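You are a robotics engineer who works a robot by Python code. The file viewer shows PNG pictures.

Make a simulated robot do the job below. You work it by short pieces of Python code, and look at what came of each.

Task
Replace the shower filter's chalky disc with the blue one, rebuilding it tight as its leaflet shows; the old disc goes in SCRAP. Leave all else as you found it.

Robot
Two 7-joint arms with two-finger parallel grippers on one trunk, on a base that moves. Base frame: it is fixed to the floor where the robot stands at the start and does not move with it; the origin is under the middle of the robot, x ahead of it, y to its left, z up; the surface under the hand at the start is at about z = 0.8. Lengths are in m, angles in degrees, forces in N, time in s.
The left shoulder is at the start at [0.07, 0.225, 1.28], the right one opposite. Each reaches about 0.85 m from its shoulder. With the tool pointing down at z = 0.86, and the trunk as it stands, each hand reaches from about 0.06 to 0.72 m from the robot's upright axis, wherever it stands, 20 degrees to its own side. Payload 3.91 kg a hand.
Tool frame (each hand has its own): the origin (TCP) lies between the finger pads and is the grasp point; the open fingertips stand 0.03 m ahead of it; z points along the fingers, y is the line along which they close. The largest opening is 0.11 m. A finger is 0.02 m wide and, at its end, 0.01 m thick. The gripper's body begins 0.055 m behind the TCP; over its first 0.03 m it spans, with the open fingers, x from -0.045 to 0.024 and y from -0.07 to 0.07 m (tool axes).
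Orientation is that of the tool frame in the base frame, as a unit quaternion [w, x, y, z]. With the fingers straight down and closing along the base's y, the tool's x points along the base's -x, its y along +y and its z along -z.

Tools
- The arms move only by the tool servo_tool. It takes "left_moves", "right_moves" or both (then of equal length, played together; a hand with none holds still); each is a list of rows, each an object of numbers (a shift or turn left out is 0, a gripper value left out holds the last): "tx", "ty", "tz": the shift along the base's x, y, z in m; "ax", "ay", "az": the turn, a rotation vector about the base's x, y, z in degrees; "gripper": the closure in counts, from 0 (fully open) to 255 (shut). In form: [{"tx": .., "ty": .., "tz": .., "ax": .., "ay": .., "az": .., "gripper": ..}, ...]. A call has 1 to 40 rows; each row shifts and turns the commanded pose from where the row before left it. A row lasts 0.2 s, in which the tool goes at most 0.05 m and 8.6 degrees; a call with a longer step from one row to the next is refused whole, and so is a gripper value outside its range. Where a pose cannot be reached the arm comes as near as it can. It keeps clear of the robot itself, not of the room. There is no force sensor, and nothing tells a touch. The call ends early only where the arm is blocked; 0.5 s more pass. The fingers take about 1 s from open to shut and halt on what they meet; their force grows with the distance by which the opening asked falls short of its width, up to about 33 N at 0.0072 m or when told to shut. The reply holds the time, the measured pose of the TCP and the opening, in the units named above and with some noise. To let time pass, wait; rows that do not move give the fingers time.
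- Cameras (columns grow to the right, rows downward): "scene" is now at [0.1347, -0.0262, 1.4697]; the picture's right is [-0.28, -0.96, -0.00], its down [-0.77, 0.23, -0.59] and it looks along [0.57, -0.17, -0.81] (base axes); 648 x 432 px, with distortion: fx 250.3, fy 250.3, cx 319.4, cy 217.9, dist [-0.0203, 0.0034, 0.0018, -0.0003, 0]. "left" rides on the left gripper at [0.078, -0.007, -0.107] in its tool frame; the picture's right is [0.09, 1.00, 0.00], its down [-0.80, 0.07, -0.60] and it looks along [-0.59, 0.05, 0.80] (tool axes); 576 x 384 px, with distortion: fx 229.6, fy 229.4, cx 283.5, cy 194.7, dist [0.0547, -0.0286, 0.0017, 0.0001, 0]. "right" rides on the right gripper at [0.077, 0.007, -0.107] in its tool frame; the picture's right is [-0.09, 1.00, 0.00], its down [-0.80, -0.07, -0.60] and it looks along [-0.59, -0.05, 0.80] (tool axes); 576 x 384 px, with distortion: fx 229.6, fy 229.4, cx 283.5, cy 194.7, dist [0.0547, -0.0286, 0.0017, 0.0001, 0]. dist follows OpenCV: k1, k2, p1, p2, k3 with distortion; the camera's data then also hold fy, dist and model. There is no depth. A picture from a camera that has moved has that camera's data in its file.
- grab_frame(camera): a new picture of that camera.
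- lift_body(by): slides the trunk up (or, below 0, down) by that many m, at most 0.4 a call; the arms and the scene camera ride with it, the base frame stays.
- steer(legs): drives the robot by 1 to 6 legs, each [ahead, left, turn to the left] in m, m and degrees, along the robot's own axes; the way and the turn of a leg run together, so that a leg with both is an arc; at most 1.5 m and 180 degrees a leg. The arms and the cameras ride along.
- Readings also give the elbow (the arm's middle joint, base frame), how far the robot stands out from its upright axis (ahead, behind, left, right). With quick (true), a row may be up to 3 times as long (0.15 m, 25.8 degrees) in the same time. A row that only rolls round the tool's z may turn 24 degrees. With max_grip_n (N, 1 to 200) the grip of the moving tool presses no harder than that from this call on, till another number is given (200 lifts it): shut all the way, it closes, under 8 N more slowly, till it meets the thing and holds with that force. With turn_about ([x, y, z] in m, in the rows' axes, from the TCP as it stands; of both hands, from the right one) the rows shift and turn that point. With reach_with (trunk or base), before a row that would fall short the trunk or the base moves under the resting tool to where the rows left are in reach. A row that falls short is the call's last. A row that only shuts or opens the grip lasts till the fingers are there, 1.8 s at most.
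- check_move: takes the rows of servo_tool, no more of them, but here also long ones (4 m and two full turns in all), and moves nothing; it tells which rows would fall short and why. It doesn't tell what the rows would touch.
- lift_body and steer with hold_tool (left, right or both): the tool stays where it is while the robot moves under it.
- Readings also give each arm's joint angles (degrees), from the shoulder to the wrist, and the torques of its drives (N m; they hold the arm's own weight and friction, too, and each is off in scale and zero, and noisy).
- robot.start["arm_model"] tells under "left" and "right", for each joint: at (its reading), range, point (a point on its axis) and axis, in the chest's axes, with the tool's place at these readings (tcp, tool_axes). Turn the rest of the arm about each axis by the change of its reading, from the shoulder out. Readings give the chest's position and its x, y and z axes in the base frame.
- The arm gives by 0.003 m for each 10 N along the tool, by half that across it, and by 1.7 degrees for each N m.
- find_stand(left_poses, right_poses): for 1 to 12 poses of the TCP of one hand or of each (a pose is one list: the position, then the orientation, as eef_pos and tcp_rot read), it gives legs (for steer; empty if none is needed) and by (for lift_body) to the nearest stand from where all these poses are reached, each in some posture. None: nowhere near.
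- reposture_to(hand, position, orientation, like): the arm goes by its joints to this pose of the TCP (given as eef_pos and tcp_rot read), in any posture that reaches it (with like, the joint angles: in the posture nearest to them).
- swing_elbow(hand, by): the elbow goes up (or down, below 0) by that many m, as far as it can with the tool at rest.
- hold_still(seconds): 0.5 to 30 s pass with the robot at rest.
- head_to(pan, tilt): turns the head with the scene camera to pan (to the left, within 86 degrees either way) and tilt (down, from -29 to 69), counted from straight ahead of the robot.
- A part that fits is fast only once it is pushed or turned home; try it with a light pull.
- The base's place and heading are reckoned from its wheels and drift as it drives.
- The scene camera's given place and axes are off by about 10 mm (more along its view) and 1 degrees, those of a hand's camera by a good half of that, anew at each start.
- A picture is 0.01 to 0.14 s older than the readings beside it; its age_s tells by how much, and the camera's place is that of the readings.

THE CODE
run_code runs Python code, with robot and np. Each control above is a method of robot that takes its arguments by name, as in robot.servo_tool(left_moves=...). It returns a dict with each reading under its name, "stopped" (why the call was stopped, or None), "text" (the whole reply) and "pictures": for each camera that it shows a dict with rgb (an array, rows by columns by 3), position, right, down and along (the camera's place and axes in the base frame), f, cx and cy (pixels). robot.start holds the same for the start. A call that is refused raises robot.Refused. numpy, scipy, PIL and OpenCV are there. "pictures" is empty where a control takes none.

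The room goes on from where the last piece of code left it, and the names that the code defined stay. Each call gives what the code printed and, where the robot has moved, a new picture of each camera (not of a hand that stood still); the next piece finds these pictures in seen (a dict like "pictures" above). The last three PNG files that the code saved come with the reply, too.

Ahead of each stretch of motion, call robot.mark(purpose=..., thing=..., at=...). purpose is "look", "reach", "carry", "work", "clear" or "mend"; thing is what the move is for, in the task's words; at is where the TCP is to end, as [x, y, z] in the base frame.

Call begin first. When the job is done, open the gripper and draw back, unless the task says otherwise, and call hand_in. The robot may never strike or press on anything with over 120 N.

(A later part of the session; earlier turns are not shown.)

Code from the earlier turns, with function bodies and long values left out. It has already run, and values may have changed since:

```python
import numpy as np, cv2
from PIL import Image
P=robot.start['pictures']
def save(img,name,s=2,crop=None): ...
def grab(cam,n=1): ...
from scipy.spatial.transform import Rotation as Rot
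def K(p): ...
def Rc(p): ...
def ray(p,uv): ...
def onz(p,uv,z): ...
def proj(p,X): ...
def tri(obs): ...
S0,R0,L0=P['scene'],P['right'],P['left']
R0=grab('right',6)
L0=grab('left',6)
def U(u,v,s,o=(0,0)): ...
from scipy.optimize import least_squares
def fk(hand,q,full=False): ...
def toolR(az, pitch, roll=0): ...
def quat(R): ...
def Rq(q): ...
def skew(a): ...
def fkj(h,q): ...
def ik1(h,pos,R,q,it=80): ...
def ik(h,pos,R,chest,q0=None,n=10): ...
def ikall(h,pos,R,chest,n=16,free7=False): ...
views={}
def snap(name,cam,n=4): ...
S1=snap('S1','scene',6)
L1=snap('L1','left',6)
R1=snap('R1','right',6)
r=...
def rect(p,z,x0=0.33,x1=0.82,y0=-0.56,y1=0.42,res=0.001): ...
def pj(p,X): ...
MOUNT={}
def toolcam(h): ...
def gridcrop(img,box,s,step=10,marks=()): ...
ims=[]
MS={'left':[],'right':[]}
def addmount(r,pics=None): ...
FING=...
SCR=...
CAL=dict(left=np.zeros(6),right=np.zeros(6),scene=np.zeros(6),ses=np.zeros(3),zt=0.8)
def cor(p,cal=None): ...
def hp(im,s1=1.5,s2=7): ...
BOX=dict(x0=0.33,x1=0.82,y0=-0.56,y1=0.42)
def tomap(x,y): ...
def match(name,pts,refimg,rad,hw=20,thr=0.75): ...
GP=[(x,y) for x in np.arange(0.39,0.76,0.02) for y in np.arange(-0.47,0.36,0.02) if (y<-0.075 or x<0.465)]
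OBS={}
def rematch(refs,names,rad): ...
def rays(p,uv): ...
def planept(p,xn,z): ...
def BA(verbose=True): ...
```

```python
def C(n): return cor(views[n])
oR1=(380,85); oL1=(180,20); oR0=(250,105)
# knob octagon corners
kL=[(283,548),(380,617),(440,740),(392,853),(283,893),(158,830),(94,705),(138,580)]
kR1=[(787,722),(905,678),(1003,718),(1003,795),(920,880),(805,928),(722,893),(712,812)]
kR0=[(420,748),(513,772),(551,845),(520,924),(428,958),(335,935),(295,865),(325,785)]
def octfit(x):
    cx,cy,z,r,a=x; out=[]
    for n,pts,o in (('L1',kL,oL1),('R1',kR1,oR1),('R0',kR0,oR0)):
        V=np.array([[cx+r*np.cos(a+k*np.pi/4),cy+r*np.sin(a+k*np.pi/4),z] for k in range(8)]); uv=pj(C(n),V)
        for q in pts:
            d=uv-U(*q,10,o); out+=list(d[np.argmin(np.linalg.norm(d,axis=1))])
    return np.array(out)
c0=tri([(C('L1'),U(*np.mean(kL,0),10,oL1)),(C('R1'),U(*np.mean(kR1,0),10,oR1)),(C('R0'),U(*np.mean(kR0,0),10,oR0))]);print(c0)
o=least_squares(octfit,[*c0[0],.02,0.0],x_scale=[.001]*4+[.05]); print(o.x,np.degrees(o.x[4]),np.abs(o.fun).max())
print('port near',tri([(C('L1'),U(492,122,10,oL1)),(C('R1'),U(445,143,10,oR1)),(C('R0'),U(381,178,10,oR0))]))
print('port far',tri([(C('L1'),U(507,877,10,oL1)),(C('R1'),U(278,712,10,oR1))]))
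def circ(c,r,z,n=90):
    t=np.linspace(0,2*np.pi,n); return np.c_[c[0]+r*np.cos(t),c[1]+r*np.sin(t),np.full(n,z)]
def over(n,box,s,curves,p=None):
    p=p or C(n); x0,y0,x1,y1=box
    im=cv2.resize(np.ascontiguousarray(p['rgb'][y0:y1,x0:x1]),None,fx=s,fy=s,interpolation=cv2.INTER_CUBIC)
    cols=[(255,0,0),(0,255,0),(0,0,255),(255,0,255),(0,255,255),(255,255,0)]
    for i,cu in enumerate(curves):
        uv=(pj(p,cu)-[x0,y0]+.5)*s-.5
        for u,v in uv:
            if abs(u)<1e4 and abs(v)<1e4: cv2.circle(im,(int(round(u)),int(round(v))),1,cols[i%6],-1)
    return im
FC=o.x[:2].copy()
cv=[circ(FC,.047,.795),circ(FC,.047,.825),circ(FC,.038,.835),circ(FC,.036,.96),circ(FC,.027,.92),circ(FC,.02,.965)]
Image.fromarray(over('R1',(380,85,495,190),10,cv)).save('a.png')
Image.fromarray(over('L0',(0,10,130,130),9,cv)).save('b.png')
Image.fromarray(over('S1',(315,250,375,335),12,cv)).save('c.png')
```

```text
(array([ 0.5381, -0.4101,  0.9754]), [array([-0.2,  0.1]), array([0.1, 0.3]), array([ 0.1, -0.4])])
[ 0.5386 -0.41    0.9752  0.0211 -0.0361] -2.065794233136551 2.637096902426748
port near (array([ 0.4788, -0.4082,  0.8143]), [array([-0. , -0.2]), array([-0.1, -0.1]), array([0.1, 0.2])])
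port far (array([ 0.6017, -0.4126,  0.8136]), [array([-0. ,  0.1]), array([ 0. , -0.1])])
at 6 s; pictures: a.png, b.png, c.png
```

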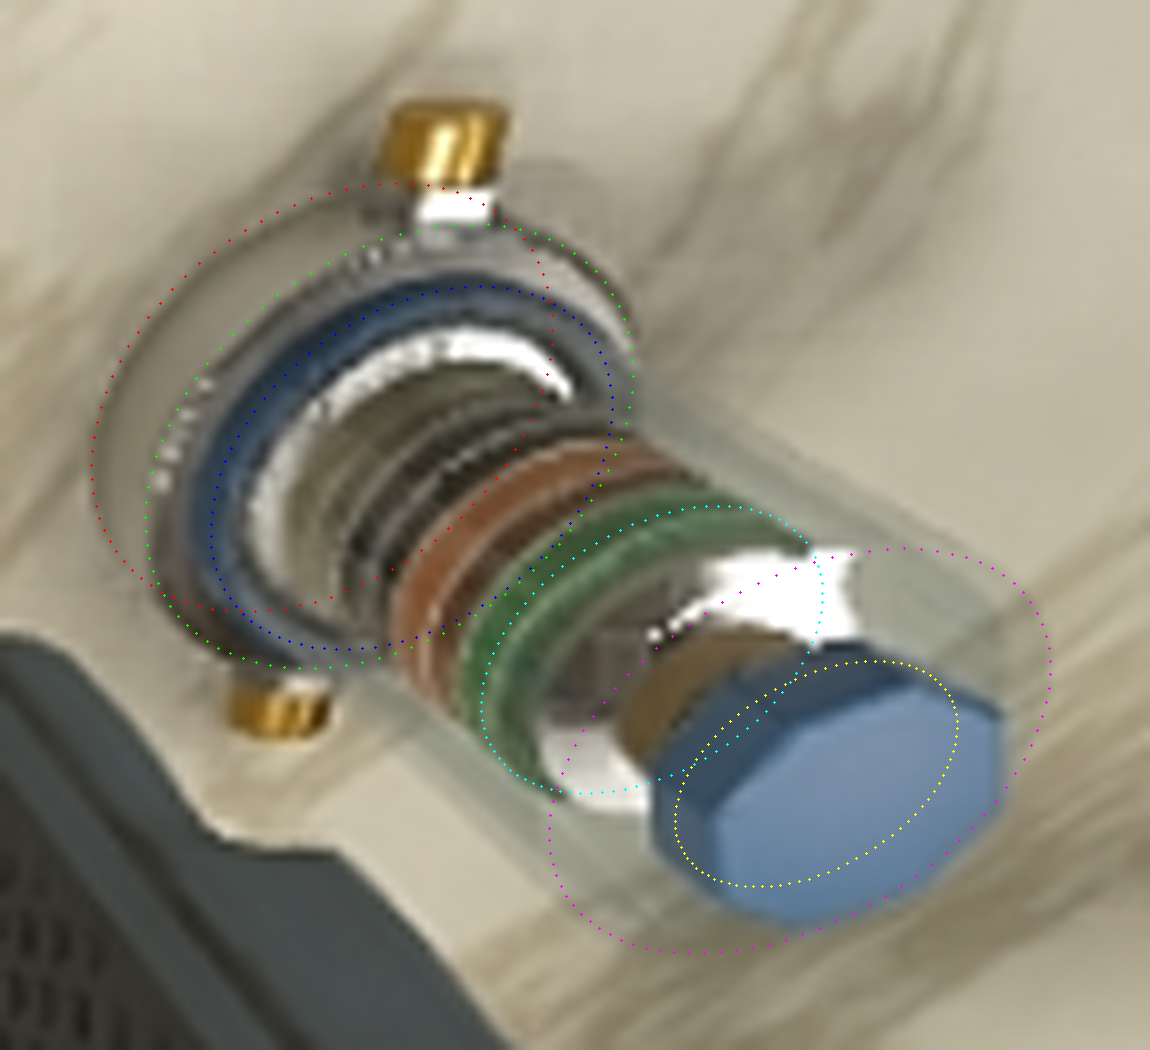

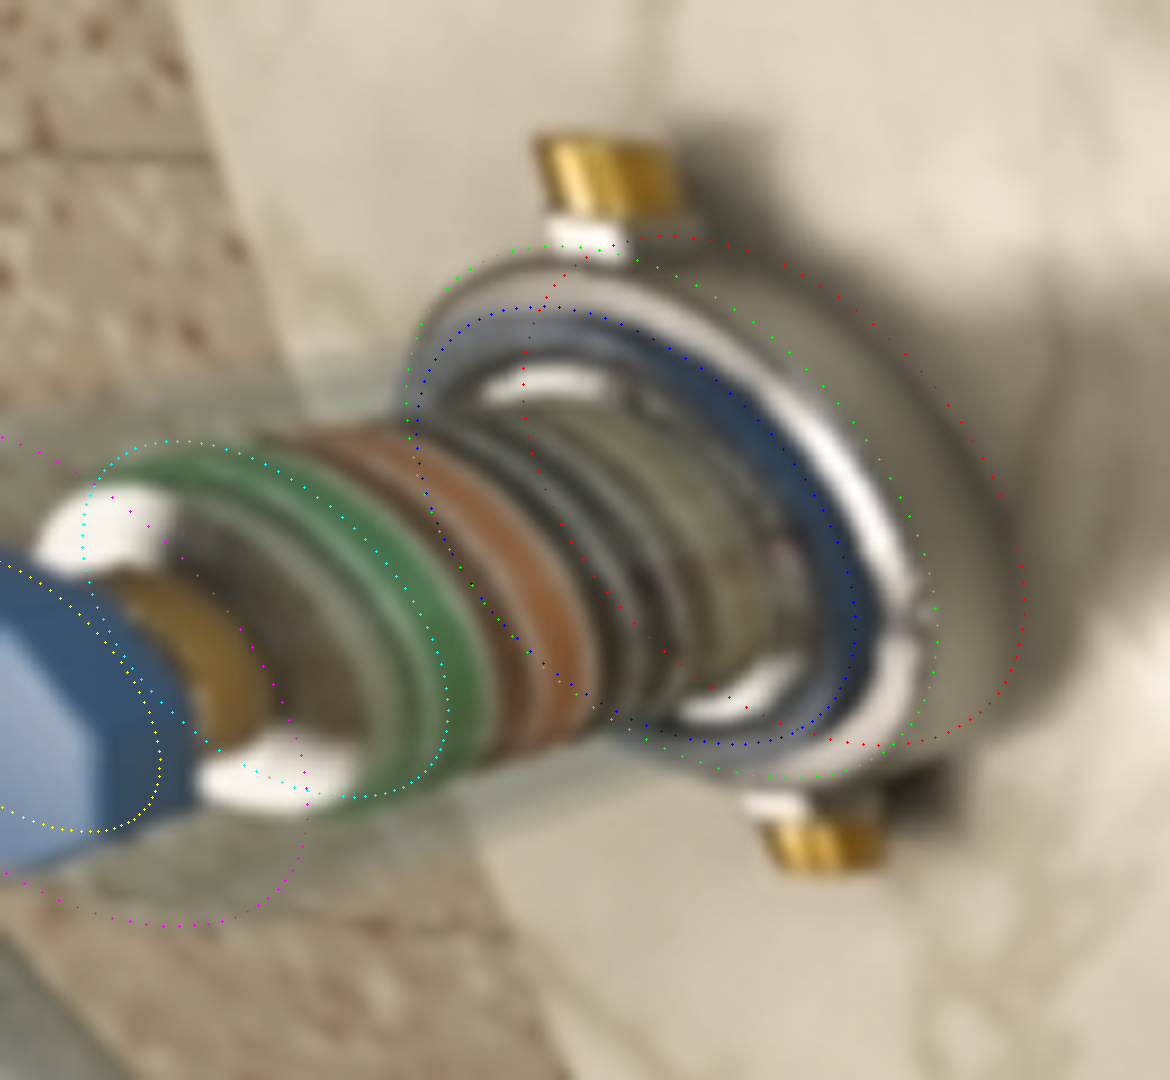

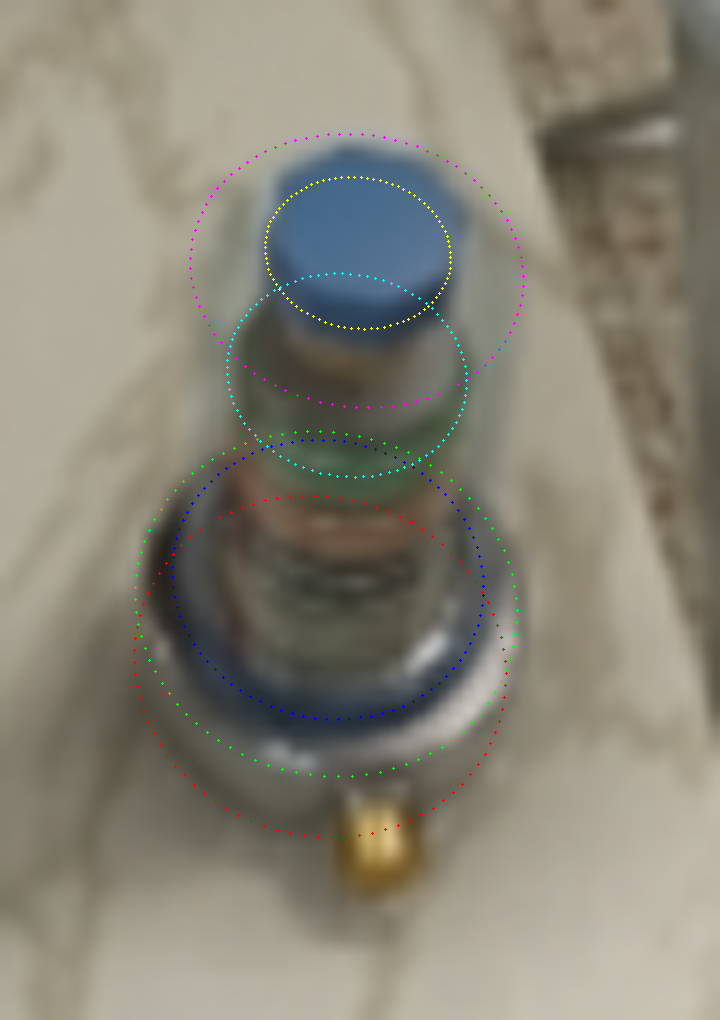

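```python
AX=np.array([0.5393,-0.4102]); ZT=0.795
last=r=robot.hold_still.__doc__ and None
ST=dict(left=dict(pos=np.array([0.5345,-0.309,1.1877]),R=Rq([0.001,0,1,0.002]),q=np.array([125.2,-3.4,-111.4,67.2,-83.7,41.0,156.1])),
        right=dict(pos=np.array([0.4142,-0.6796,1.1851]),R=Rq([-0.001,0.001,1,0.001]),q=np.array([-0.5,139.8,-1.2,112.8,-63.7,44.0,123.3])))
CH=np.array([0.0248,-0.271,1.2801])
def row(dp,rv,g=None):
    d=dict(tx=float(dp[0]),ty=float(dp[1]),tz=float(dp[2]),ax=float(rv[0]),ay=float(rv[1]),az=float(rv[2]))
    if g is not None: d['gripper']=float(g)
    return d
def rv(Ra,Rb): return Rot.from_matrix(Rb@Ra.T).as_rotvec(degrees=True)
RH=toolR(-35,23); HOLD=np.r_[AX,0.819]-0.019*RH[:,2]
PRE=HOLD-0.075*RH[:,2]+[0,0,0.02]
print(HOLD,PRE)
for h,pos,R,seed in (('left',PRE,RH,[45,13,-100,76,28,-31,-122]),('right',np.r_[AX,1.07],toolR(20.5,90),[110,27,-118,92,-69,14,-116])):
    e,q,mg=ik1(h,pos-CH,R,seed); print(h,e,q.round(0),mg)
    for t in np.linspace(0,1,9):
        p,Rr,J,pts=fkj(h,ST[h]['q']*(1-t)+q*t); print('  ',(p+CH).round(3),Rr[:,2].round(2),Rr[:,0].round(2),(pts[3]+CH).round(2))
for az in (20.5,65.5,110.5,155.5,200.5,245.5,290.5,335.5):
    print(az,ik1('right',np.r_[AX,0.99]-CH,toolR(az,90),[110,27,-118,92,-69,14,(-116+90-az+180)%360-180]))
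print(robot.check_move(right_moves=[row(np.r_[AX,1.07]-ST['right']['pos'],[0,0,20]),row([0,0,-0.08],[0,0,0])])['text'])
```

```text
[ 0.525  -0.4002  0.8264] [ 0.4684 -0.3606  0.8757]
left 1.0477500027681816e-13 [  45.   24. -108.   97.   38.  -37. -129.] 38.96081619680689
   [ 0.531 -0.305  1.192] [ 0.01 -0.   -1.  ] [-1.    0.   -0.01] [ 0.34 -0.08  1.45]
   [ 0.553 -0.336  1.115] [ 0.04 -0.15 -0.99] [-0.71  0.69 -0.14] [ 0.36 -0.06  1.4 ]
   [ 0.557 -0.375  1.048] [ 0.07 -0.35 -0.94] [-0.09  0.93 -0.35] [ 0.38 -0.04  1.35]
   [ 0.546 -0.414  0.997] [ 0.1  -0.54 -0.83] [ 0.51  0.75 -0.43] [ 0.39 -0.03  1.3 ]
   [ 0.531 -0.444  0.964] [ 0.17 -0.71 -0.69] [ 0.88  0.42 -0.22] [ 0.39 -0.01  1.25]
   [ 0.516 -0.456  0.944] [ 0.28 -0.8  -0.53] [0.96 0.22 0.18] [0.37 0.01 1.2 ]
   [ 0.504 -0.447  0.927] [ 0.44 -0.8  -0.4 ] [0.8  0.15 0.58] [0.35 0.03 1.15]
   [ 0.491 -0.414  0.906] [ 0.62 -0.7  -0.35] [0.53 0.04 0.85] [0.32 0.04 1.11]
   [ 0.468 -0.361  0.876] [ 0.75 -0.53 -0.39] [ 0.32 -0.22  0.92] [0.29 0.06 1.08]
right 3.7751664318895326e-13 [ 119.   26. -122.   92.  -70.   25.  -47.] 13.649204854771114
   [ 0.411 -0.676  1.191] [ 0.01 -0.   -1.  ] [-1.   -0.   -0.01] [ 0.11 -0.69  1.51]
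   [ 0.399 -0.715  1.166] [ 0.13  0.21 -0.97] [-0.97 -0.16 -0.16] [ 0.07 -0.74  1.45]
   [ 0.404 -0.706  1.118] [ 0.2   0.41 -0.89] [-0.86 -0.36 -0.36] [ 0.06 -0.78  1.38]
   [ 0.429 -0.654  1.073] [ 0.18  0.58 -0.79] [-0.61 -0.57 -0.56] [ 0.08 -0.79  1.31]
   [ 0.46  -0.573  1.047] [ 0.09  0.68 -0.72] [-0.19 -0.7  -0.69] [ 0.14 -0.79  1.26]
   [ 0.481 -0.488  1.039] [-0.04  0.68 -0.73] [ 0.31 -0.68 -0.66] [ 0.21 -0.77  1.25]
   [ 0.493 -0.422  1.039] [-0.14  0.56 -0.81] [ 0.76 -0.47 -0.46] [ 0.28 -0.73  1.28]
   [ 0.507 -0.395  1.045] [-0.14  0.32 -0.94] [ 0.98 -0.08 -0.17] [ 0.33 -0.67  1.33]
   [ 0.539 -0.41   1.07 ] [ 0. -0. -1.] [0.94 0.35 0.  ] [ 0.34 -0.61  1.41]
20.5 (np.float64(1.9229626863835638e-13), array([ 105.6667,   26.9941, -118.5209,   89.5057,  -68.8604,   14.3404,  -48.8596]), np.float64(15.139563845940714))
65.5 (np.float64(1.2412670766236365e-13), array([ 105.6916,   26.9813, -118.5569,   89.5168,  -68.8307,   14.3601,  -93.8387]), np.float64(15.169321015078665))
110.5 (np.float64(1.2412670766236365e-13), array([ 106.609 ,   26.5797, -119.9434,   89.7808,  -67.7214,   15.1324, -138.2821]), np.float64(16.278617322575883))
155.5 (np.float64(1.570092458683775e-13), array([  95.4612,   30.0486, -103.3068,   86.81  ,  -79.7417,    5.5411,  171.1848]), np.float64(0.815168472596099))
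200.5 (np.float64(2.5438405243138007e-13), array([ 105.2449,   27.1883, -117.8771,   89.4167,  -69.3659,   13.971 ,  130.9038]), np.float64(14.634082713633632))
245.5 (np.float64(1.7772239894833365e-13), array([ 105.6567,   27.0166, -118.5002,   89.5259,  -68.8769,   14.3212,   86.138 ]), np.float64(15.123081030567874))
290.5 (np.float64(1.1102230246251565e-13), array([ 105.6686,   27.0077, -118.5208,   89.5195,  -68.8615,   14.3353,   41.1395]), np.float64(15.138514812637823))
335.5 (np.float64(3.682193206295148e-13), array([ 105.6672,   27.0008, -118.521 ,   89.5096,  -68.8613,   14.3385,   -3.8628]), np.float64(15.138707118541163))
right hand would fall short: row 1, 2 (row 1: joint 1, 2 at its end (1 is at the shoulder); short by 0.025 m and 1.0 degrees; the last pose is in reach with the trunk moved by 0.15 m; with reach_with the robot looks for a place from which the rows are in reach)
at 6 s; pictures: scene
```

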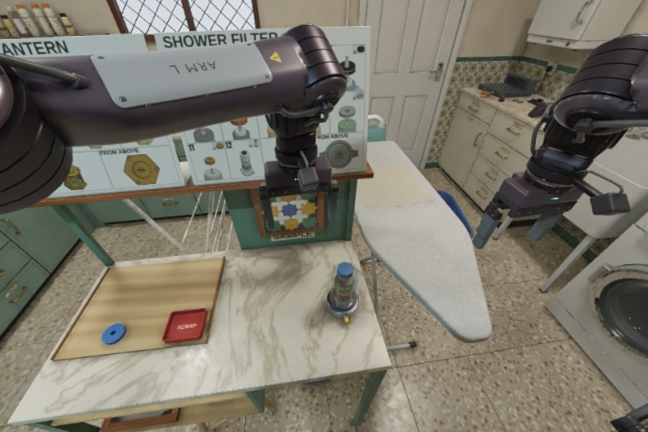

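```python
from scipy.spatial.transform import Slerp
from scipy.interpolate import PchipInterpolator
LOG=[]
def upd(r,cmd=None):
    global CH,LAST
    LAST=r; CH=np.array(r['chest position'])
    for h in ('left','right'):
        ST[h]['m']=np.array(r[h+'_eef_pos']); ST[h]['mR']=Rq(r[h+'_tcp_rot']); ST[h]['q']=np.array(r[h+'_joint angles']); ST[h]['w']=r[h+'_grip_width']; ST[h]['tau']=np.array(r[h+'_joint torques'])
    if r.get('pictures'): 
        for h in ('left','right'):
            if h in r['pictures']:
                p=r['pictures'][h]; MS[h].append((ST[h]['mR'].T@(p['position']-ST[h]['m']), ST[h]['mR'].T@Rc(p)))
    LOG.append({k:v for k,v in r.items() if k not in('pictures','text')})
def show(hs=('left','right')):
    if LAST['stopped']: print('STOPPED',LAST['stopped'])
    for h in hs:
        s=ST[h]; print(h,'t',LAST['time_s'],'pos',s['m'],'err mm',((s['m']-s['pos'])*1000).round(1),'rot err',rv(s['R'],s['mR']).round(2),'w',s['w'],'\n    q',s['q'].round(0),'tau',s['tau'])
def rows_from(h,poses):
    p,R=ST[h]['pos'],ST[h]['R']; out=[]
    for q in poses:
        out.append(row(q[0]-p,rv(R,q[1]),q[2] if len(q)>2 else None)); p,R=q[0],q[1]
    return out
def play(left=None,right=None,dry=False,quiet=False,**kw):
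    a={}; n=max(len(x) for x in (left,right) if x is not None)
    for h,ps in (('left',left),('right',right)):
        if ps is not None:
            ps=list(ps)+[ps[-1][:2]]*(n-len(ps)); a[h+'_moves']=rows_from(h,ps)
    if dry: 
        print(n,'rows:',robot.check_move(**a)['text']); return
    r=robot.servo_tool(**a,**kw); upd(r)
    for h,ps in (('left',left),('right',right)):
        if ps is not None: ST[h]['pos'],ST[h]['R']=np.array(ps[-1][0]),np.array(ps[-1][1])
    extra=[l for l in r['text'].split('\n') if l.split(':')[0] not in r]
    if extra: print(extra)
    if not quiet: show([h for h,ps in (('left',left),('right',right)) if ps is not None])
    return r
def cnt(w): return float(np.clip(255*(1-w/0.11),0,255))
def gripcloud(w=0.11):
    pts=[]
    def box(x,y,z,n=4):
        for a in np.linspace(*x,n):
            for b in np.linspace(*y,n+2):
                for c in np.linspace(*z,n): pts.append((a,b,c))
    for s in (-1,1):
        box((-.01,.01),(s*w/2,s*(w/2+.01)),(.005,.03),3); box((-.012,.012),(s*w/2,s*(w/2+.017)),(-.055,.005),4)
    box((-.045,.024),(-.07,.07),(-.085,-.055),6); box((-.045,.035),(-.055,.055),(-.125,-.085),5); box((-.045,.045),(-.045,.045),(-.23,-.125),4)
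    box((.058,.11),(-.03,.03),(-.145,-.09),4)
    return np.array(pts)
def clear_cyl(poses,c,r,ztop,w=0.11):
    G=gripcloud(w); out=[]
    for q in poses:
        X=q[0]+G@q[1].T; dr=np.linalg.norm(X[:,:2]-c,axis=1)-r; dz=X[:,2]-ztop
        d=np.where((dr>0)&(dz>0),np.hypot(dr,dz),np.maximum(dr,dz)); out.append(d.min())
    return np.array(out)
def lowest(poses,w=0.11):
    G=gripcloud(w); return np.array([(q[0]+G@q[1].T)[:,2].min() for q in poses])
def ease(n,a=0.2):
    t=(np.arange(n)+.5)/n; v=np.minimum(1,np.minimum(t/a,(1-t)/a)*0.75+0.25); s=np.cumsum(v); return s/s[-1]
n=33; s=ease(n,0.12)
pp=PchipInterpolator([0,.5,.8,1],[ST['left']['pos'],[0.48,-0.29,1.03],[0.455,-0.33,0.93],PRE])
R0l=ST['left']['R']; dR=rv(toolR(-35,90,-215),R0l)
pathL=[(pp(t),Rot.from_rotvec(dR*(1-t),degrees=True).as_matrix()@toolR(-35,90-67*t,-215*(1-t))) for t in s]
print(max(np.linalg.norm([r_['ax'],r_['ay'],r_['az']]) for r_ in rows_from('left',pathL)))
print(clear_cyl(pathL,AX,.037,.976).round(3)); print(lowest(pathL).round(3))
play(left=pathL,dry=True)
e,qR,mg=ik1('right',np.r_[AX,1.07]-CH,toolR(200.5,90),[119,26,-122,92,-70,25,131]); print(qR)
ps=[(lambda o:(o[0]+CH,o[1]))(fkj('right',ST['right']['q']*(1-t)+qR*t)) for t in np.linspace(0,1,17)]
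print(clear_cyl(ps,AX,.037,.976).round(3))
```

```text
7.49801566456524
[0.178 0.174 0.167 0.159 0.15  0.141 0.133 0.125 0.119 0.113 0.109 0.106 0.104 0.104 0.095 0.085 0.075 0.064 0.053 0.043 0.033 0.026 0.021 0.022
 0.025 0.03  0.034 0.037 0.039 0.04  0.041 0.041 0.041]
[1.154 1.148 1.14  1.13  1.119 1.11  1.098 1.086 1.072 1.059 1.045 1.031 1.017 1.003 0.989 0.976 0.963 0.95  0.938 0.925 0.912 0.901 0.891 0.882
 0.874 0.868 0.863 0.859 0.857 0.855 0.855 0.855 0.855]
33 rows: every row is in reach
[ 118.4641   26.051  -121.7171   92.1071  -70.7492   24.9124  132.6226]
[0.269 0.284 0.288 0.28  0.261 0.232 0.196 0.157 0.12  0.091 0.076 0.042 0.018 0.009 0.018 0.036 0.066]
at 6 s; pictures: scene
```

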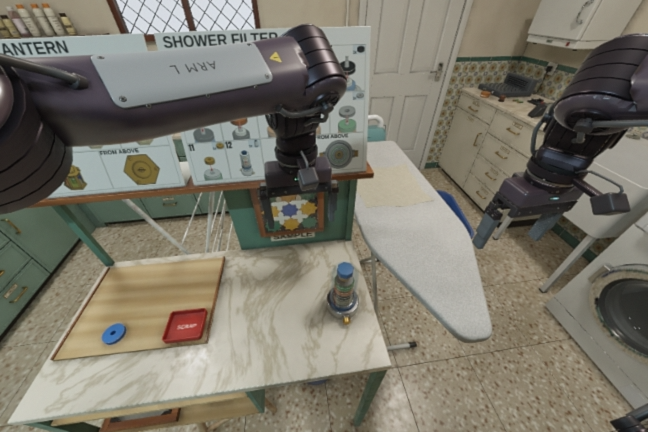

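```python
pp=PchipInterpolator([0,.5,.8,1],[ST['left']['pos'],[0.475,-0.27,1.04],[0.45,-0.305,0.935],PRE])
pathL=[(pp(t),Rot.from_rotvec(dR*(1-t),degrees=True).as_matrix()@toolR(-35,90-67*t,-215*(1-t))) for t in s]
print(clear_cyl(pathL,AX,.037,.976).min())
robot.mark(purpose="reach",thing="shower filter's base",at=HOLD.tolist())
r=play(left=pathL)
S2=snap('S2','scene',8); L2=snap('L2','left',4)
save(S2['rgb'],'a.png',7,(150,20,380,195))
save(L2['rgb'],'b.png',2.5)
```

```text
0.040785281075280115
left t 13.2 pos [ 0.4671 -0.3574  0.8778] err mm [-1.3  3.2  2.1] rot err [0.1  0.06 0.29] w 0.11 
    q [  79.    5. -147.   98.   43.  -57.  -89.] tau [14.54 -0.81  5.22  1.96  1.71 -0.15 -0.04]
at 13 s; pictures: scene, left, a.png, b.png
```

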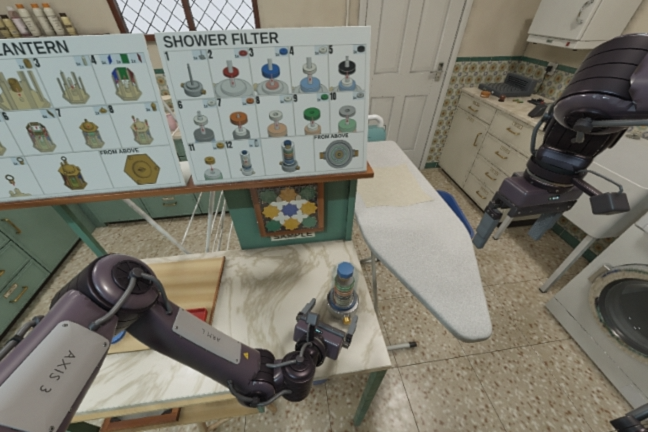

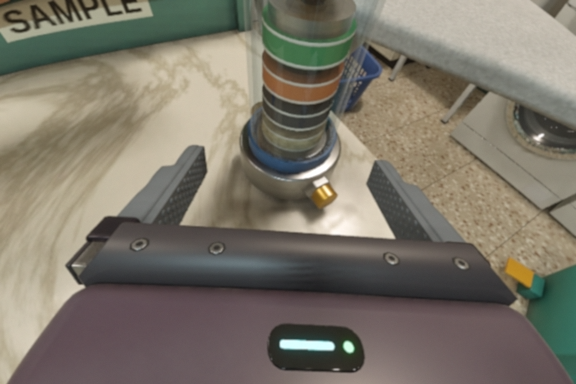

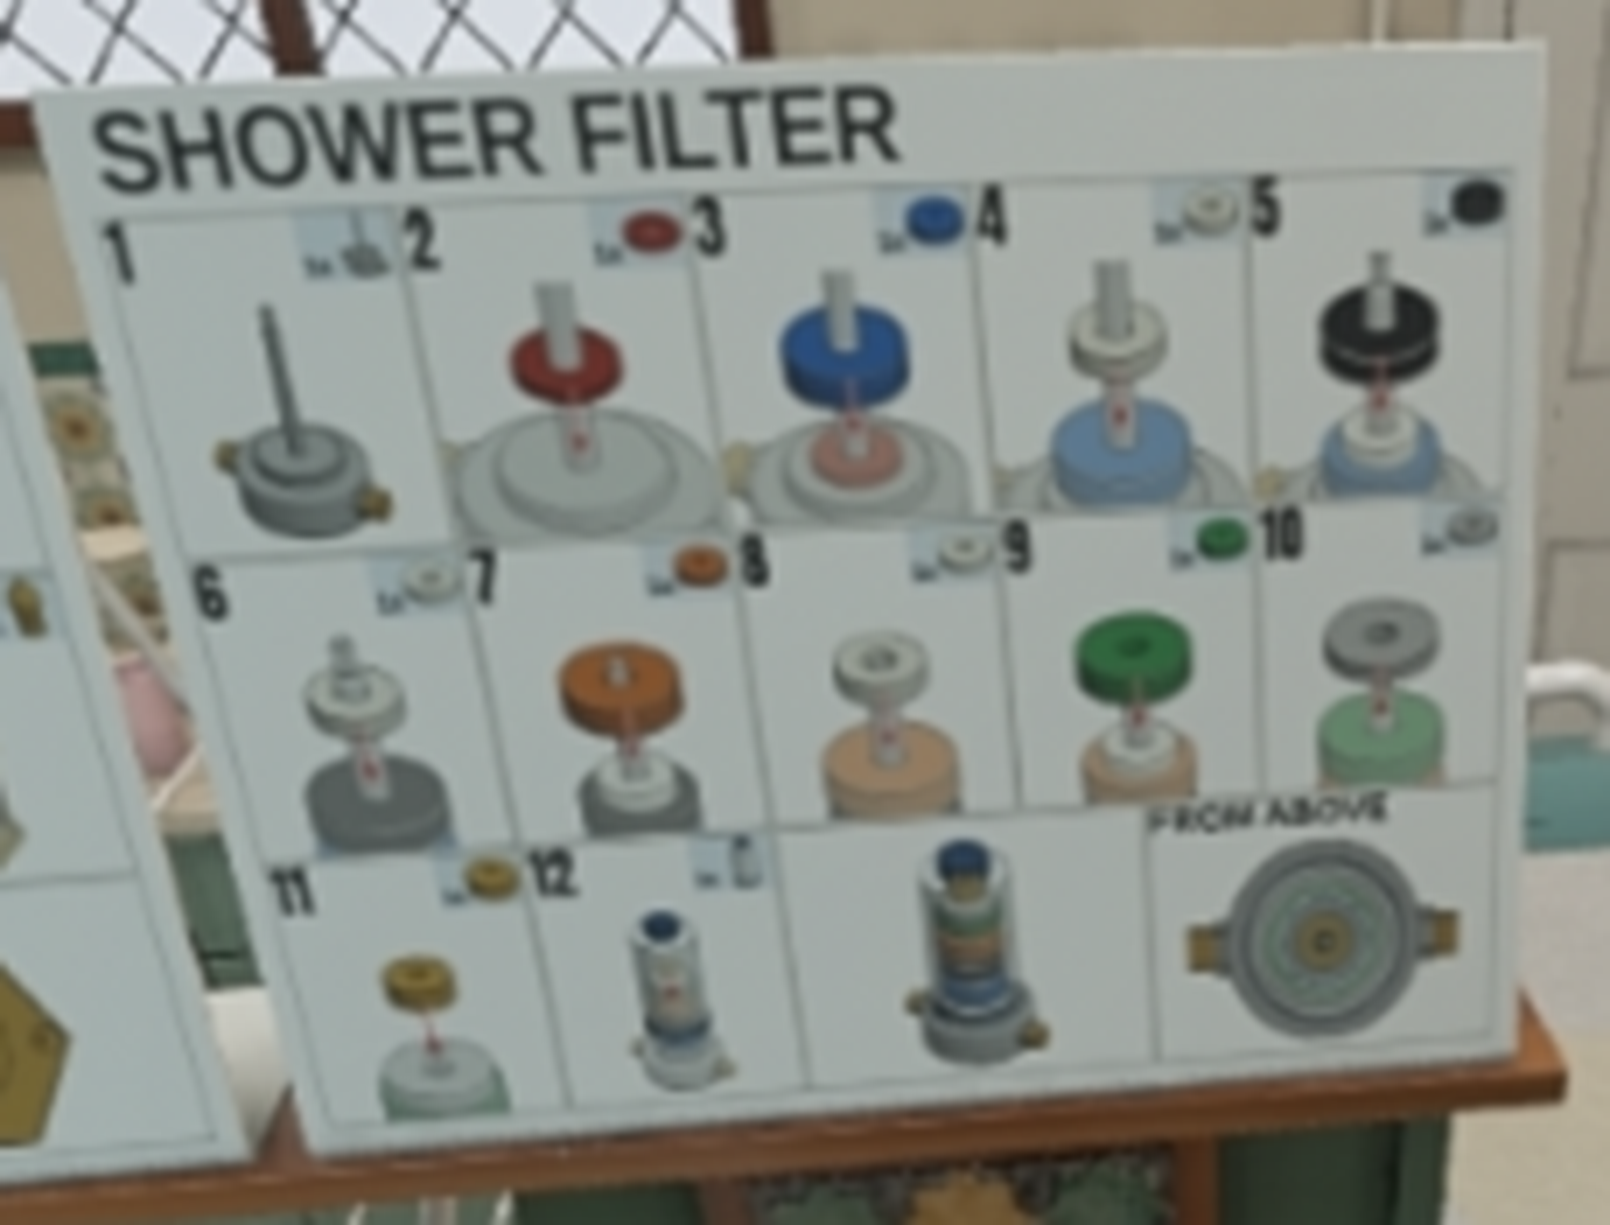

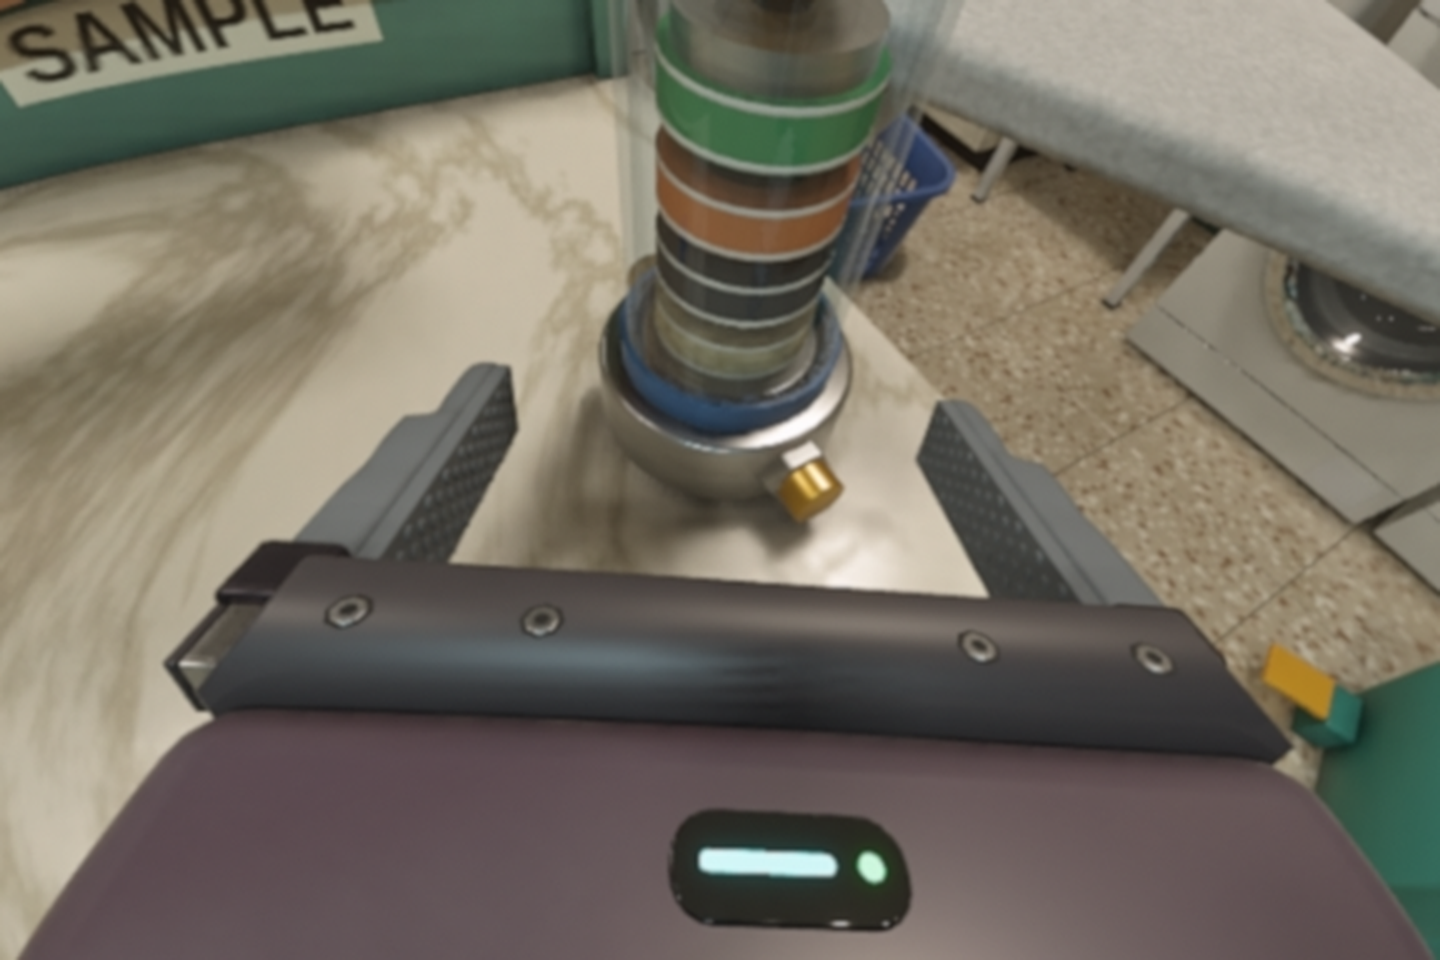

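```python
print(MS['left'],LAST['chest position'],LAST['chest axes'],LAST['robot x, y, heading'])
rematch(['R0','L1'],['L2','S2'],6); BA()
def tcp_from_cam(p):
    t,Rm=MOUNT[p['cam']]; Rt=Rc(p)@Rm.T; return p['position']-Rt@t,Rt
print(tcp_from_cam(L2)[0],tcp_from_cam(L1)[0])
# heights on the near side of the stack, r=0.027
def zon(p,uv,c,r):
    o,d=ray(p,uv); a=d[:2]@d[:2]; b=2*(o[:2]-c)@d[:2]; cc=(o[:2]-c)@(o[:2]-c)-r*r
    t=(-b-np.sqrt(b*b-4*a*cc))/(2*a); return o+t*d
cv=[circ(AX,.046,.795),circ(AX,.046,.825),circ(AX,.040,.835),circ(AX,.028,.917),circ(AX,.028,.903),circ(AX,.028,.85)]
Image.fromarray(over('L2',(225,0,385,215),7,cv)).save('a.png')
```

```text
[(array([ 0.0755, -0.0077, -0.1064]), array([[ 0.0867, -0.8031, -0.5894],
       [ 0.9962,  0.0715,  0.0492],
       [ 0.0026, -0.5915,  0.8063]]))] [0.0238, -0.2699, 1.2793] [[1.0, -0.0014, -0.0034], [0.0014, 1.0, 0.0016], [0.0034, -0.0016, 1.0]] [0.0165, -0.2689, -0.0]
R0 S0 214 0.35; R0 L0 94 0.37; R0 S1 212 0.3; R0 L1 133 0.24; R0 R1 125 0.3; L1 S0 210 0.28; L1 L0 181 0.26; L1 R0 136 0.23; L1 S1 198 0.22; L1 R1 118 0.2; S1 S0 308 0.3; S1 L0 175 0.3; S1 R0 212 0.33; S1 L1 200 0.23; S1 R1 181 0.23; R0 L2 53 0.24; R0 S2 94 0.3; L1 L2 78 0.25; L1 S2 158 0.22; 
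 left [ 0.1 -0.1  0.3  0.1  0.  -0.3 -0.1  0.5] [-0.1 -0.2 -0.  -0.1 -0.   0.2 -0.1 -0. ]

 right [ 0.2  0.3  0.  -0.6  0.3  0.   0.4  0. ] [-0.3  0.5 -0.1  0.2 -0.1 -0.1 -0.3 -0.4]
left [-0.0036  0.0021  0.0034  0.0074  0.0021  0.0016]
right [-0.0027 -0.0009 -0.0009  0.0072  0.0021  0.011 ]
scene [-0.0038 -0.0016 -0.0135  0.0126 -0.0065  0.0055]
ses [ 0.0001 -0.0002 -0.0004]
zt 0.7951
g [ 0.0093  0.0301  0.      0.024  -0.0632  0.0243  0.0443]
sd mm/mrad [0.3 0.6 0.7 2.1 1.7 1.5 0.2 0.6 0.7 2.  1.5 1.5 2.3 2.1 1.9 3.9 3.9 3.7 1.2 1.4 1.9 1.4]
[ 0.4673 -0.3575  0.8773] [ 0.5362 -0.3088  1.187 ]
at 13 s; pictures: a.png
```

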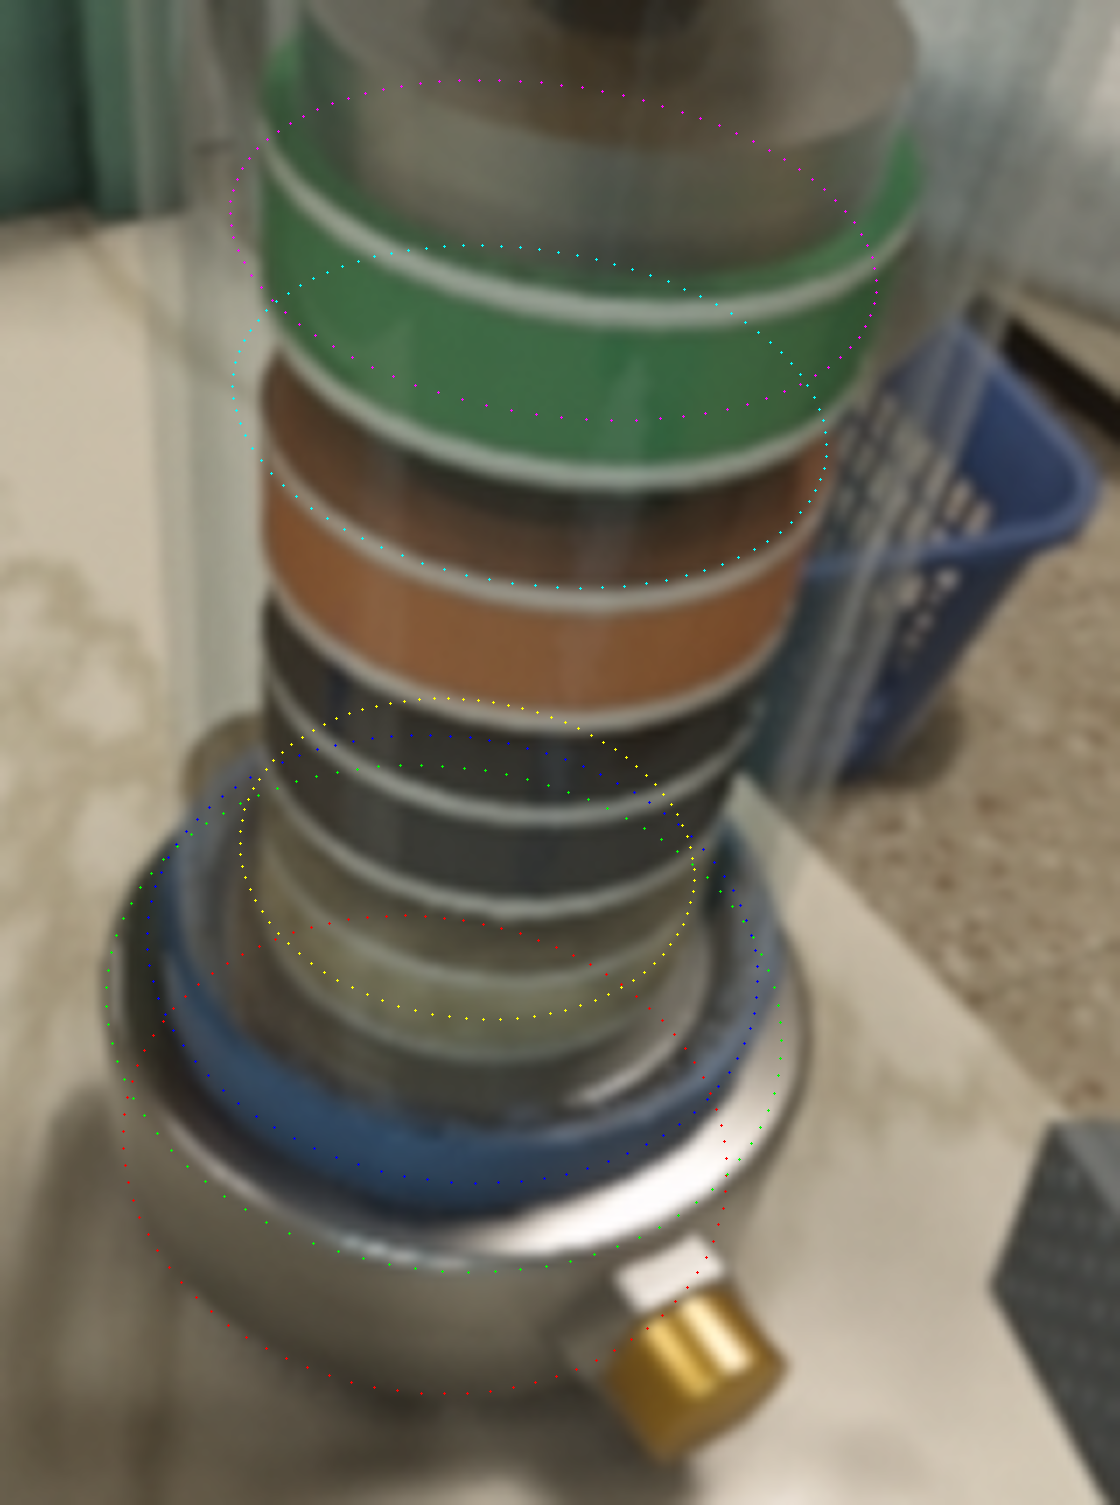

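```python
import inspect
SLK={}
def BA(verbose=False,sp=.0008,sr=.002):
    pre=[(a,b,rays(views[a],ua),rays(views[b],ub)) for (a,b),(ua,ub) in OBS.items() if len(ua)>2]
    names=sorted({n for a,b,_,_ in pre for n in (a,b)})
    def unpack(v): return dict(left=v[0:6],right=v[6:12],scene=v[12:18],ses=v[18:21],zt=v[21])
    def f(v,rep=False):
        cal=unpack(v); res=[]; cv={}
        for i,n in enumerate(names):
            q=cor(views[n],cal); e=v[29+6*i:35+6*i]
            R=Rc(q)@cv2.Rodrigues(e[3:].copy())[0]; q['position']=q['position']+e[:3]; q['right'],q['down'],q['along']=R.T; cv[n]=q
            sc=3 if (views[n]['cam']=='scene' or n in('L1','R1')) else 1
            res.append(e/np.array([sp]*3+[sr]*3)/sc)
        for a,b,xa,xb in pre:
            A=planept(cv[a],xa,cal['zt']); B=planept(cv[b],xb,cal['zt'])
            sig=0.4/230*np.hypot(np.linalg.norm(A-cv[a]['position'],axis=1),np.linalg.norm(B-cv[b]['position'],axis=1))
            e=(A-B)[:,:2]/sig[:,None]
            if rep: print(a,b,len(e),np.round(np.median(np.linalg.norm(A-B,axis=1))*1000,2),end='; ')
            e=e/np.sqrt(np.sqrt(1+(e**2).sum(1)/2))[:,None]/np.sqrt(np.sqrt(1+(e**2).sum(1)/8))[:,None]
            res.append(e.ravel()*0.6)
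        w,zt,xo=v[22],v[23],v[24]; sx,sz,y1,y2=v[25:29]
        for h in ('left','right'):
            tc=cor(toolcam(h),cal)
            e=pj(tc,np.array([[xo+sx_*w,sy*.055,zt] for sy in(-1,1) for sx_ in (1,-1)]))-np.array(FING[h]); res.append(e.ravel()/0.5)
            e2=pj(tc,np.array([[sx,y,sz] for y in (-y2,-y1,y1,y2)]))-np.array(SCR[h]); res.append(e2.ravel()/0.7)
        res.append(np.r_[v[0:12]/np.array(([.003]*3+[.006]*3)*2),v[12:18]/np.array([.007]*3+[.012]*3),v[18:21]/[.005,.005,.006],(v[21]-.8)/.02,(w-.01)/.001,(zt-.03)/.001,xo/.0003])
        return np.concatenate(res)
    v0=np.r_[CAL['left'],CAL['right'],CAL['scene'],CAL['ses'],CAL['zt'],CAL['g'],np.concatenate([SLK.get(n,np.zeros(6)) for n in names])]
    o=least_squares(f,v0,x_scale=0.003,max_nfev=15)
    v=o.x; CAL.update(unpack(v)); CAL['g']=v[22:29]; f(v,verbose)
    for i,n in enumerate(names): SLK[n]=v[29+6*i:35+6*i]
    print()
    for k in CAL: print(k,np.round(CAL[k],4),end=' | ')
    print('\nslack mm/mrad',{n:(SLK[n]*1000).round(1).tolist() for n in names})
def C(n):
    q=cor(views[n]); e=SLK.get(n)
    if e is not None:
        R=Rc(q)@cv2.Rodrigues(e[3:].copy())[0]; q['position']=q['position']+e[:3]; q['right'],q['down'],q['along']=R.T
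    return q
BA()
o=least_squares(octfit,[*c0[0],.02,0.0],x_scale=[.001]*4+[.05]); print(o.x,np.degrees(o.x[4]),np.abs(o.fun).max())
print('port near',tri([(C('L1'),U(492,122,10,oL1)),(C('R1'),U(445,143,10,oR1)),(C('R0'),U(381,178,10,oR0))]))
print('port far',tri([(C('L1'),U(507,877,10,oL1)),(C('R1'),U(278,712,10,oR1))]))
Image.fromarray(over('L2',(225,0,385,215),7,cv)).save('a.png')
```

```text
left [-0.0035  0.002   0.0035  0.0077  0.0018  0.0014] | right [-0.0028 -0.001  -0.0009  0.0073  0.0027  0.0108] | scene [-0.0041 -0.0015 -0.0139  0.0129 -0.0061  0.0054] | ses [ 0.0001  0.     -0.0007] | zt 0.7952 | g [ 0.0093  0.0302  0.      0.0243 -0.0633  0.0241  0.0441] | 
slack mm/mrad {'L0': [-0.4, -0.1, -0.1, 1.5, -0.3, -0.6], 'L1': [-0.3, 0.4, 1.2, 0.0, -0.7, -0.2], 'L2': [0.1, -0.1, -0.0, 0.3, 0.0, -0.3], 'R0': [0.4, 0.1, -0.3, -0.0, -0.5, 1.1], 'R1': [0.1, -0.2, 0.7, 0.3, -2.1, 0.4], 'S0': [-0.4, 0.3, 0.4, 1.5, -0.9, 0.7], 'S1': [-0.2, 0.2, 0.7, 0.9, -0.3, 0.2], 'S2': [-0.3, 0.2, 0.3, 0.8, -0.4, 0.4]}
[ 0.5386 -0.4104  0.9748  0.0212 -0.0368] -2.1092646713632672 2.6290105091750036
port near (array([ 0.4786, -0.4086,  0.8139]), [array([0. , 0.1]), array([ 0.1, -0.3]), array([-0. ,  0.2])])
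port far (array([ 0.6018, -0.4132,  0.813 ]), [array([-0.1,  0.2]), array([ 0.1, -0.2])])
at 13 s; pictures: a.png
```

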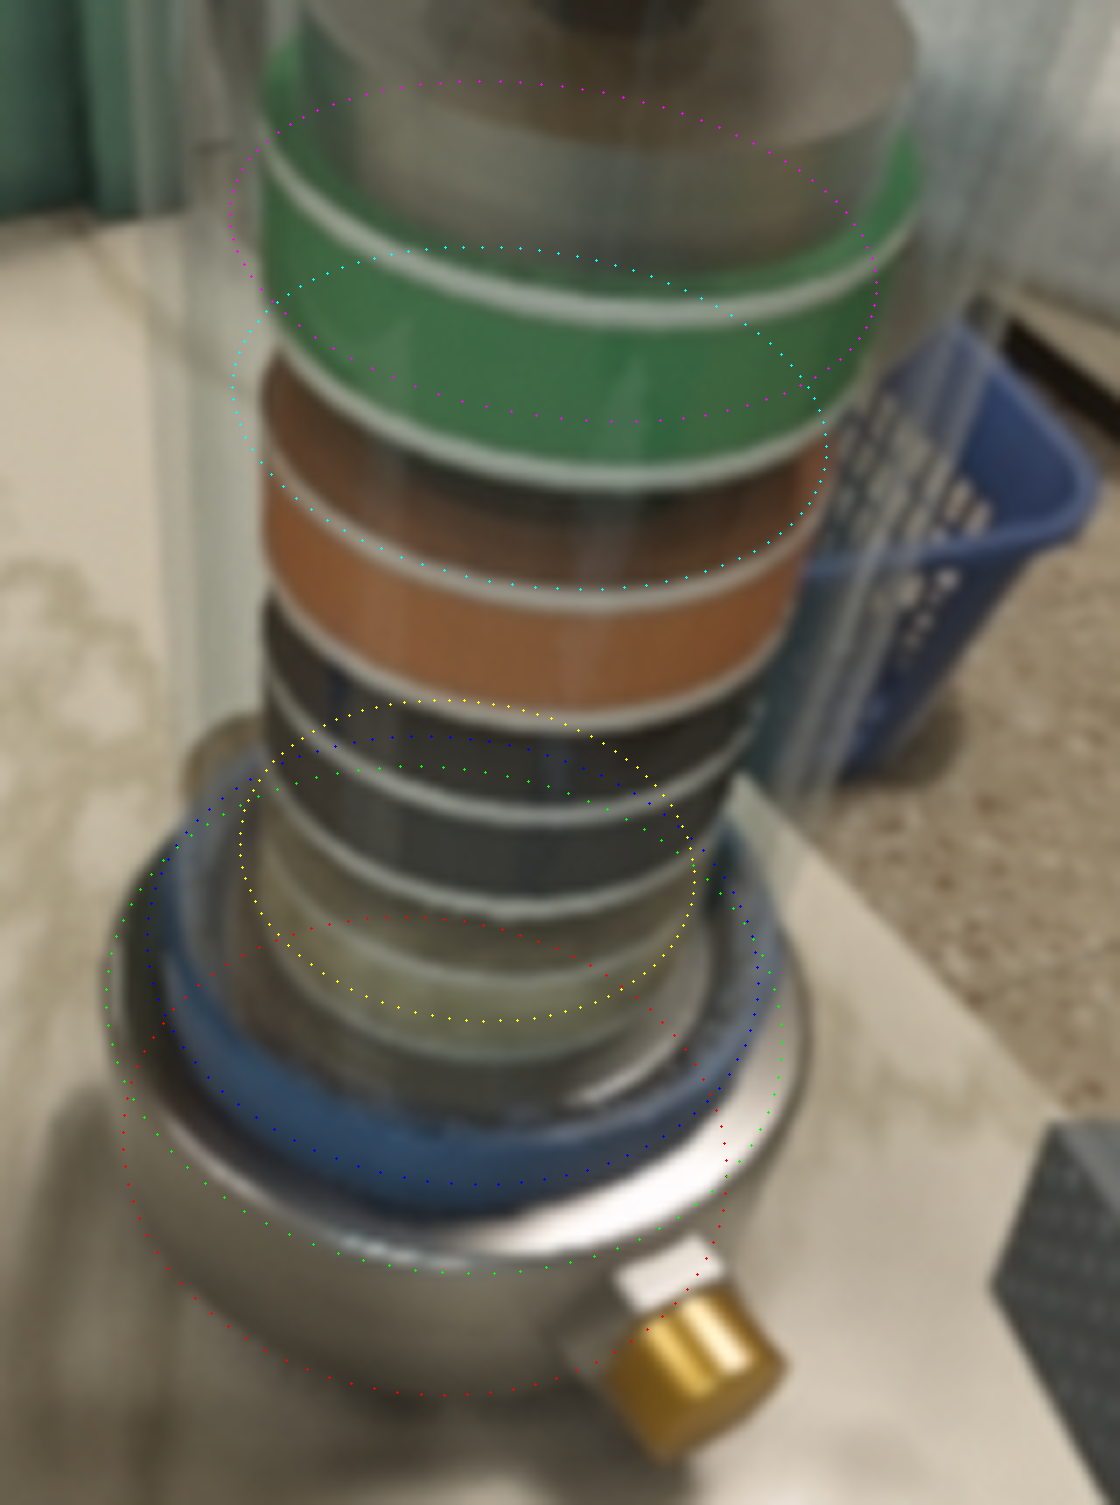

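```python
AX=np.array([0.5388,-0.4112])
ST['left']['pos']=np.array([0.4672,-0.3575,0.8775]); ST['left']['R']=tcp_from_cam(L2)[1]
HOLD=np.r_[AX,0.819]-0.019*RH[:,2]
def line(h,p1,R1=None,g=None,v=0.03,w=7.5,p0=None,R0=None,nmin=2,a=0.25):
    p0=ST[h]['pos'] if p0 is None else p0; R0=ST[h]['R'] if R0 is None else R0; R1=R0 if R1 is None else R1
    p1=np.array(p1,float); d=np.linalg.norm(p1-p0); r_=rv(R0,R1); ang=np.linalg.norm(r_)
    n=nmin
    while True:
        s=ease(n,a); m=np.diff(np.r_[0,s]).max()
        if d*m<=v and ang*m<=w: break
        n+=1
    return [(p0+(p1-p0)*t,Rot.from_rotvec(r_*t,degrees=True).as_matrix()@R0)+((g,) if g is not None else ()) for t in s]
ps=line('left',HOLD,RH,v=0.018)
play(left=ps,dry=True); print(lowest(ps))
r=play(left=ps)
L3=snap('L3','left',3)
cv=[circ(AX,.048,.795),circ(AX,.048,.825),circ(AX,.040,.835),circ(AX,.028,.85)]
Image.fromarray(over('L3',(130,0,450,260),4,cv)).save('a.png')
```

```text
6 rows: every row is in reach
[0.8513 0.8411 0.8309 0.8208 0.8106 0.8055]
left t 14.9 pos [ 0.5258 -0.4018  0.8263] err mm [ 1.3 -0.6 -0.1] rot err [ 0.18 -0.3  -0.  ] w 0.11 
    q [  59.    7. -126.   75.   33.  -39.  -99.] tau [15.16 -2.68  6.04  2.84  1.96 -0.02  0.  ]
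at 15 s; pictures: scene, left, a.png
```

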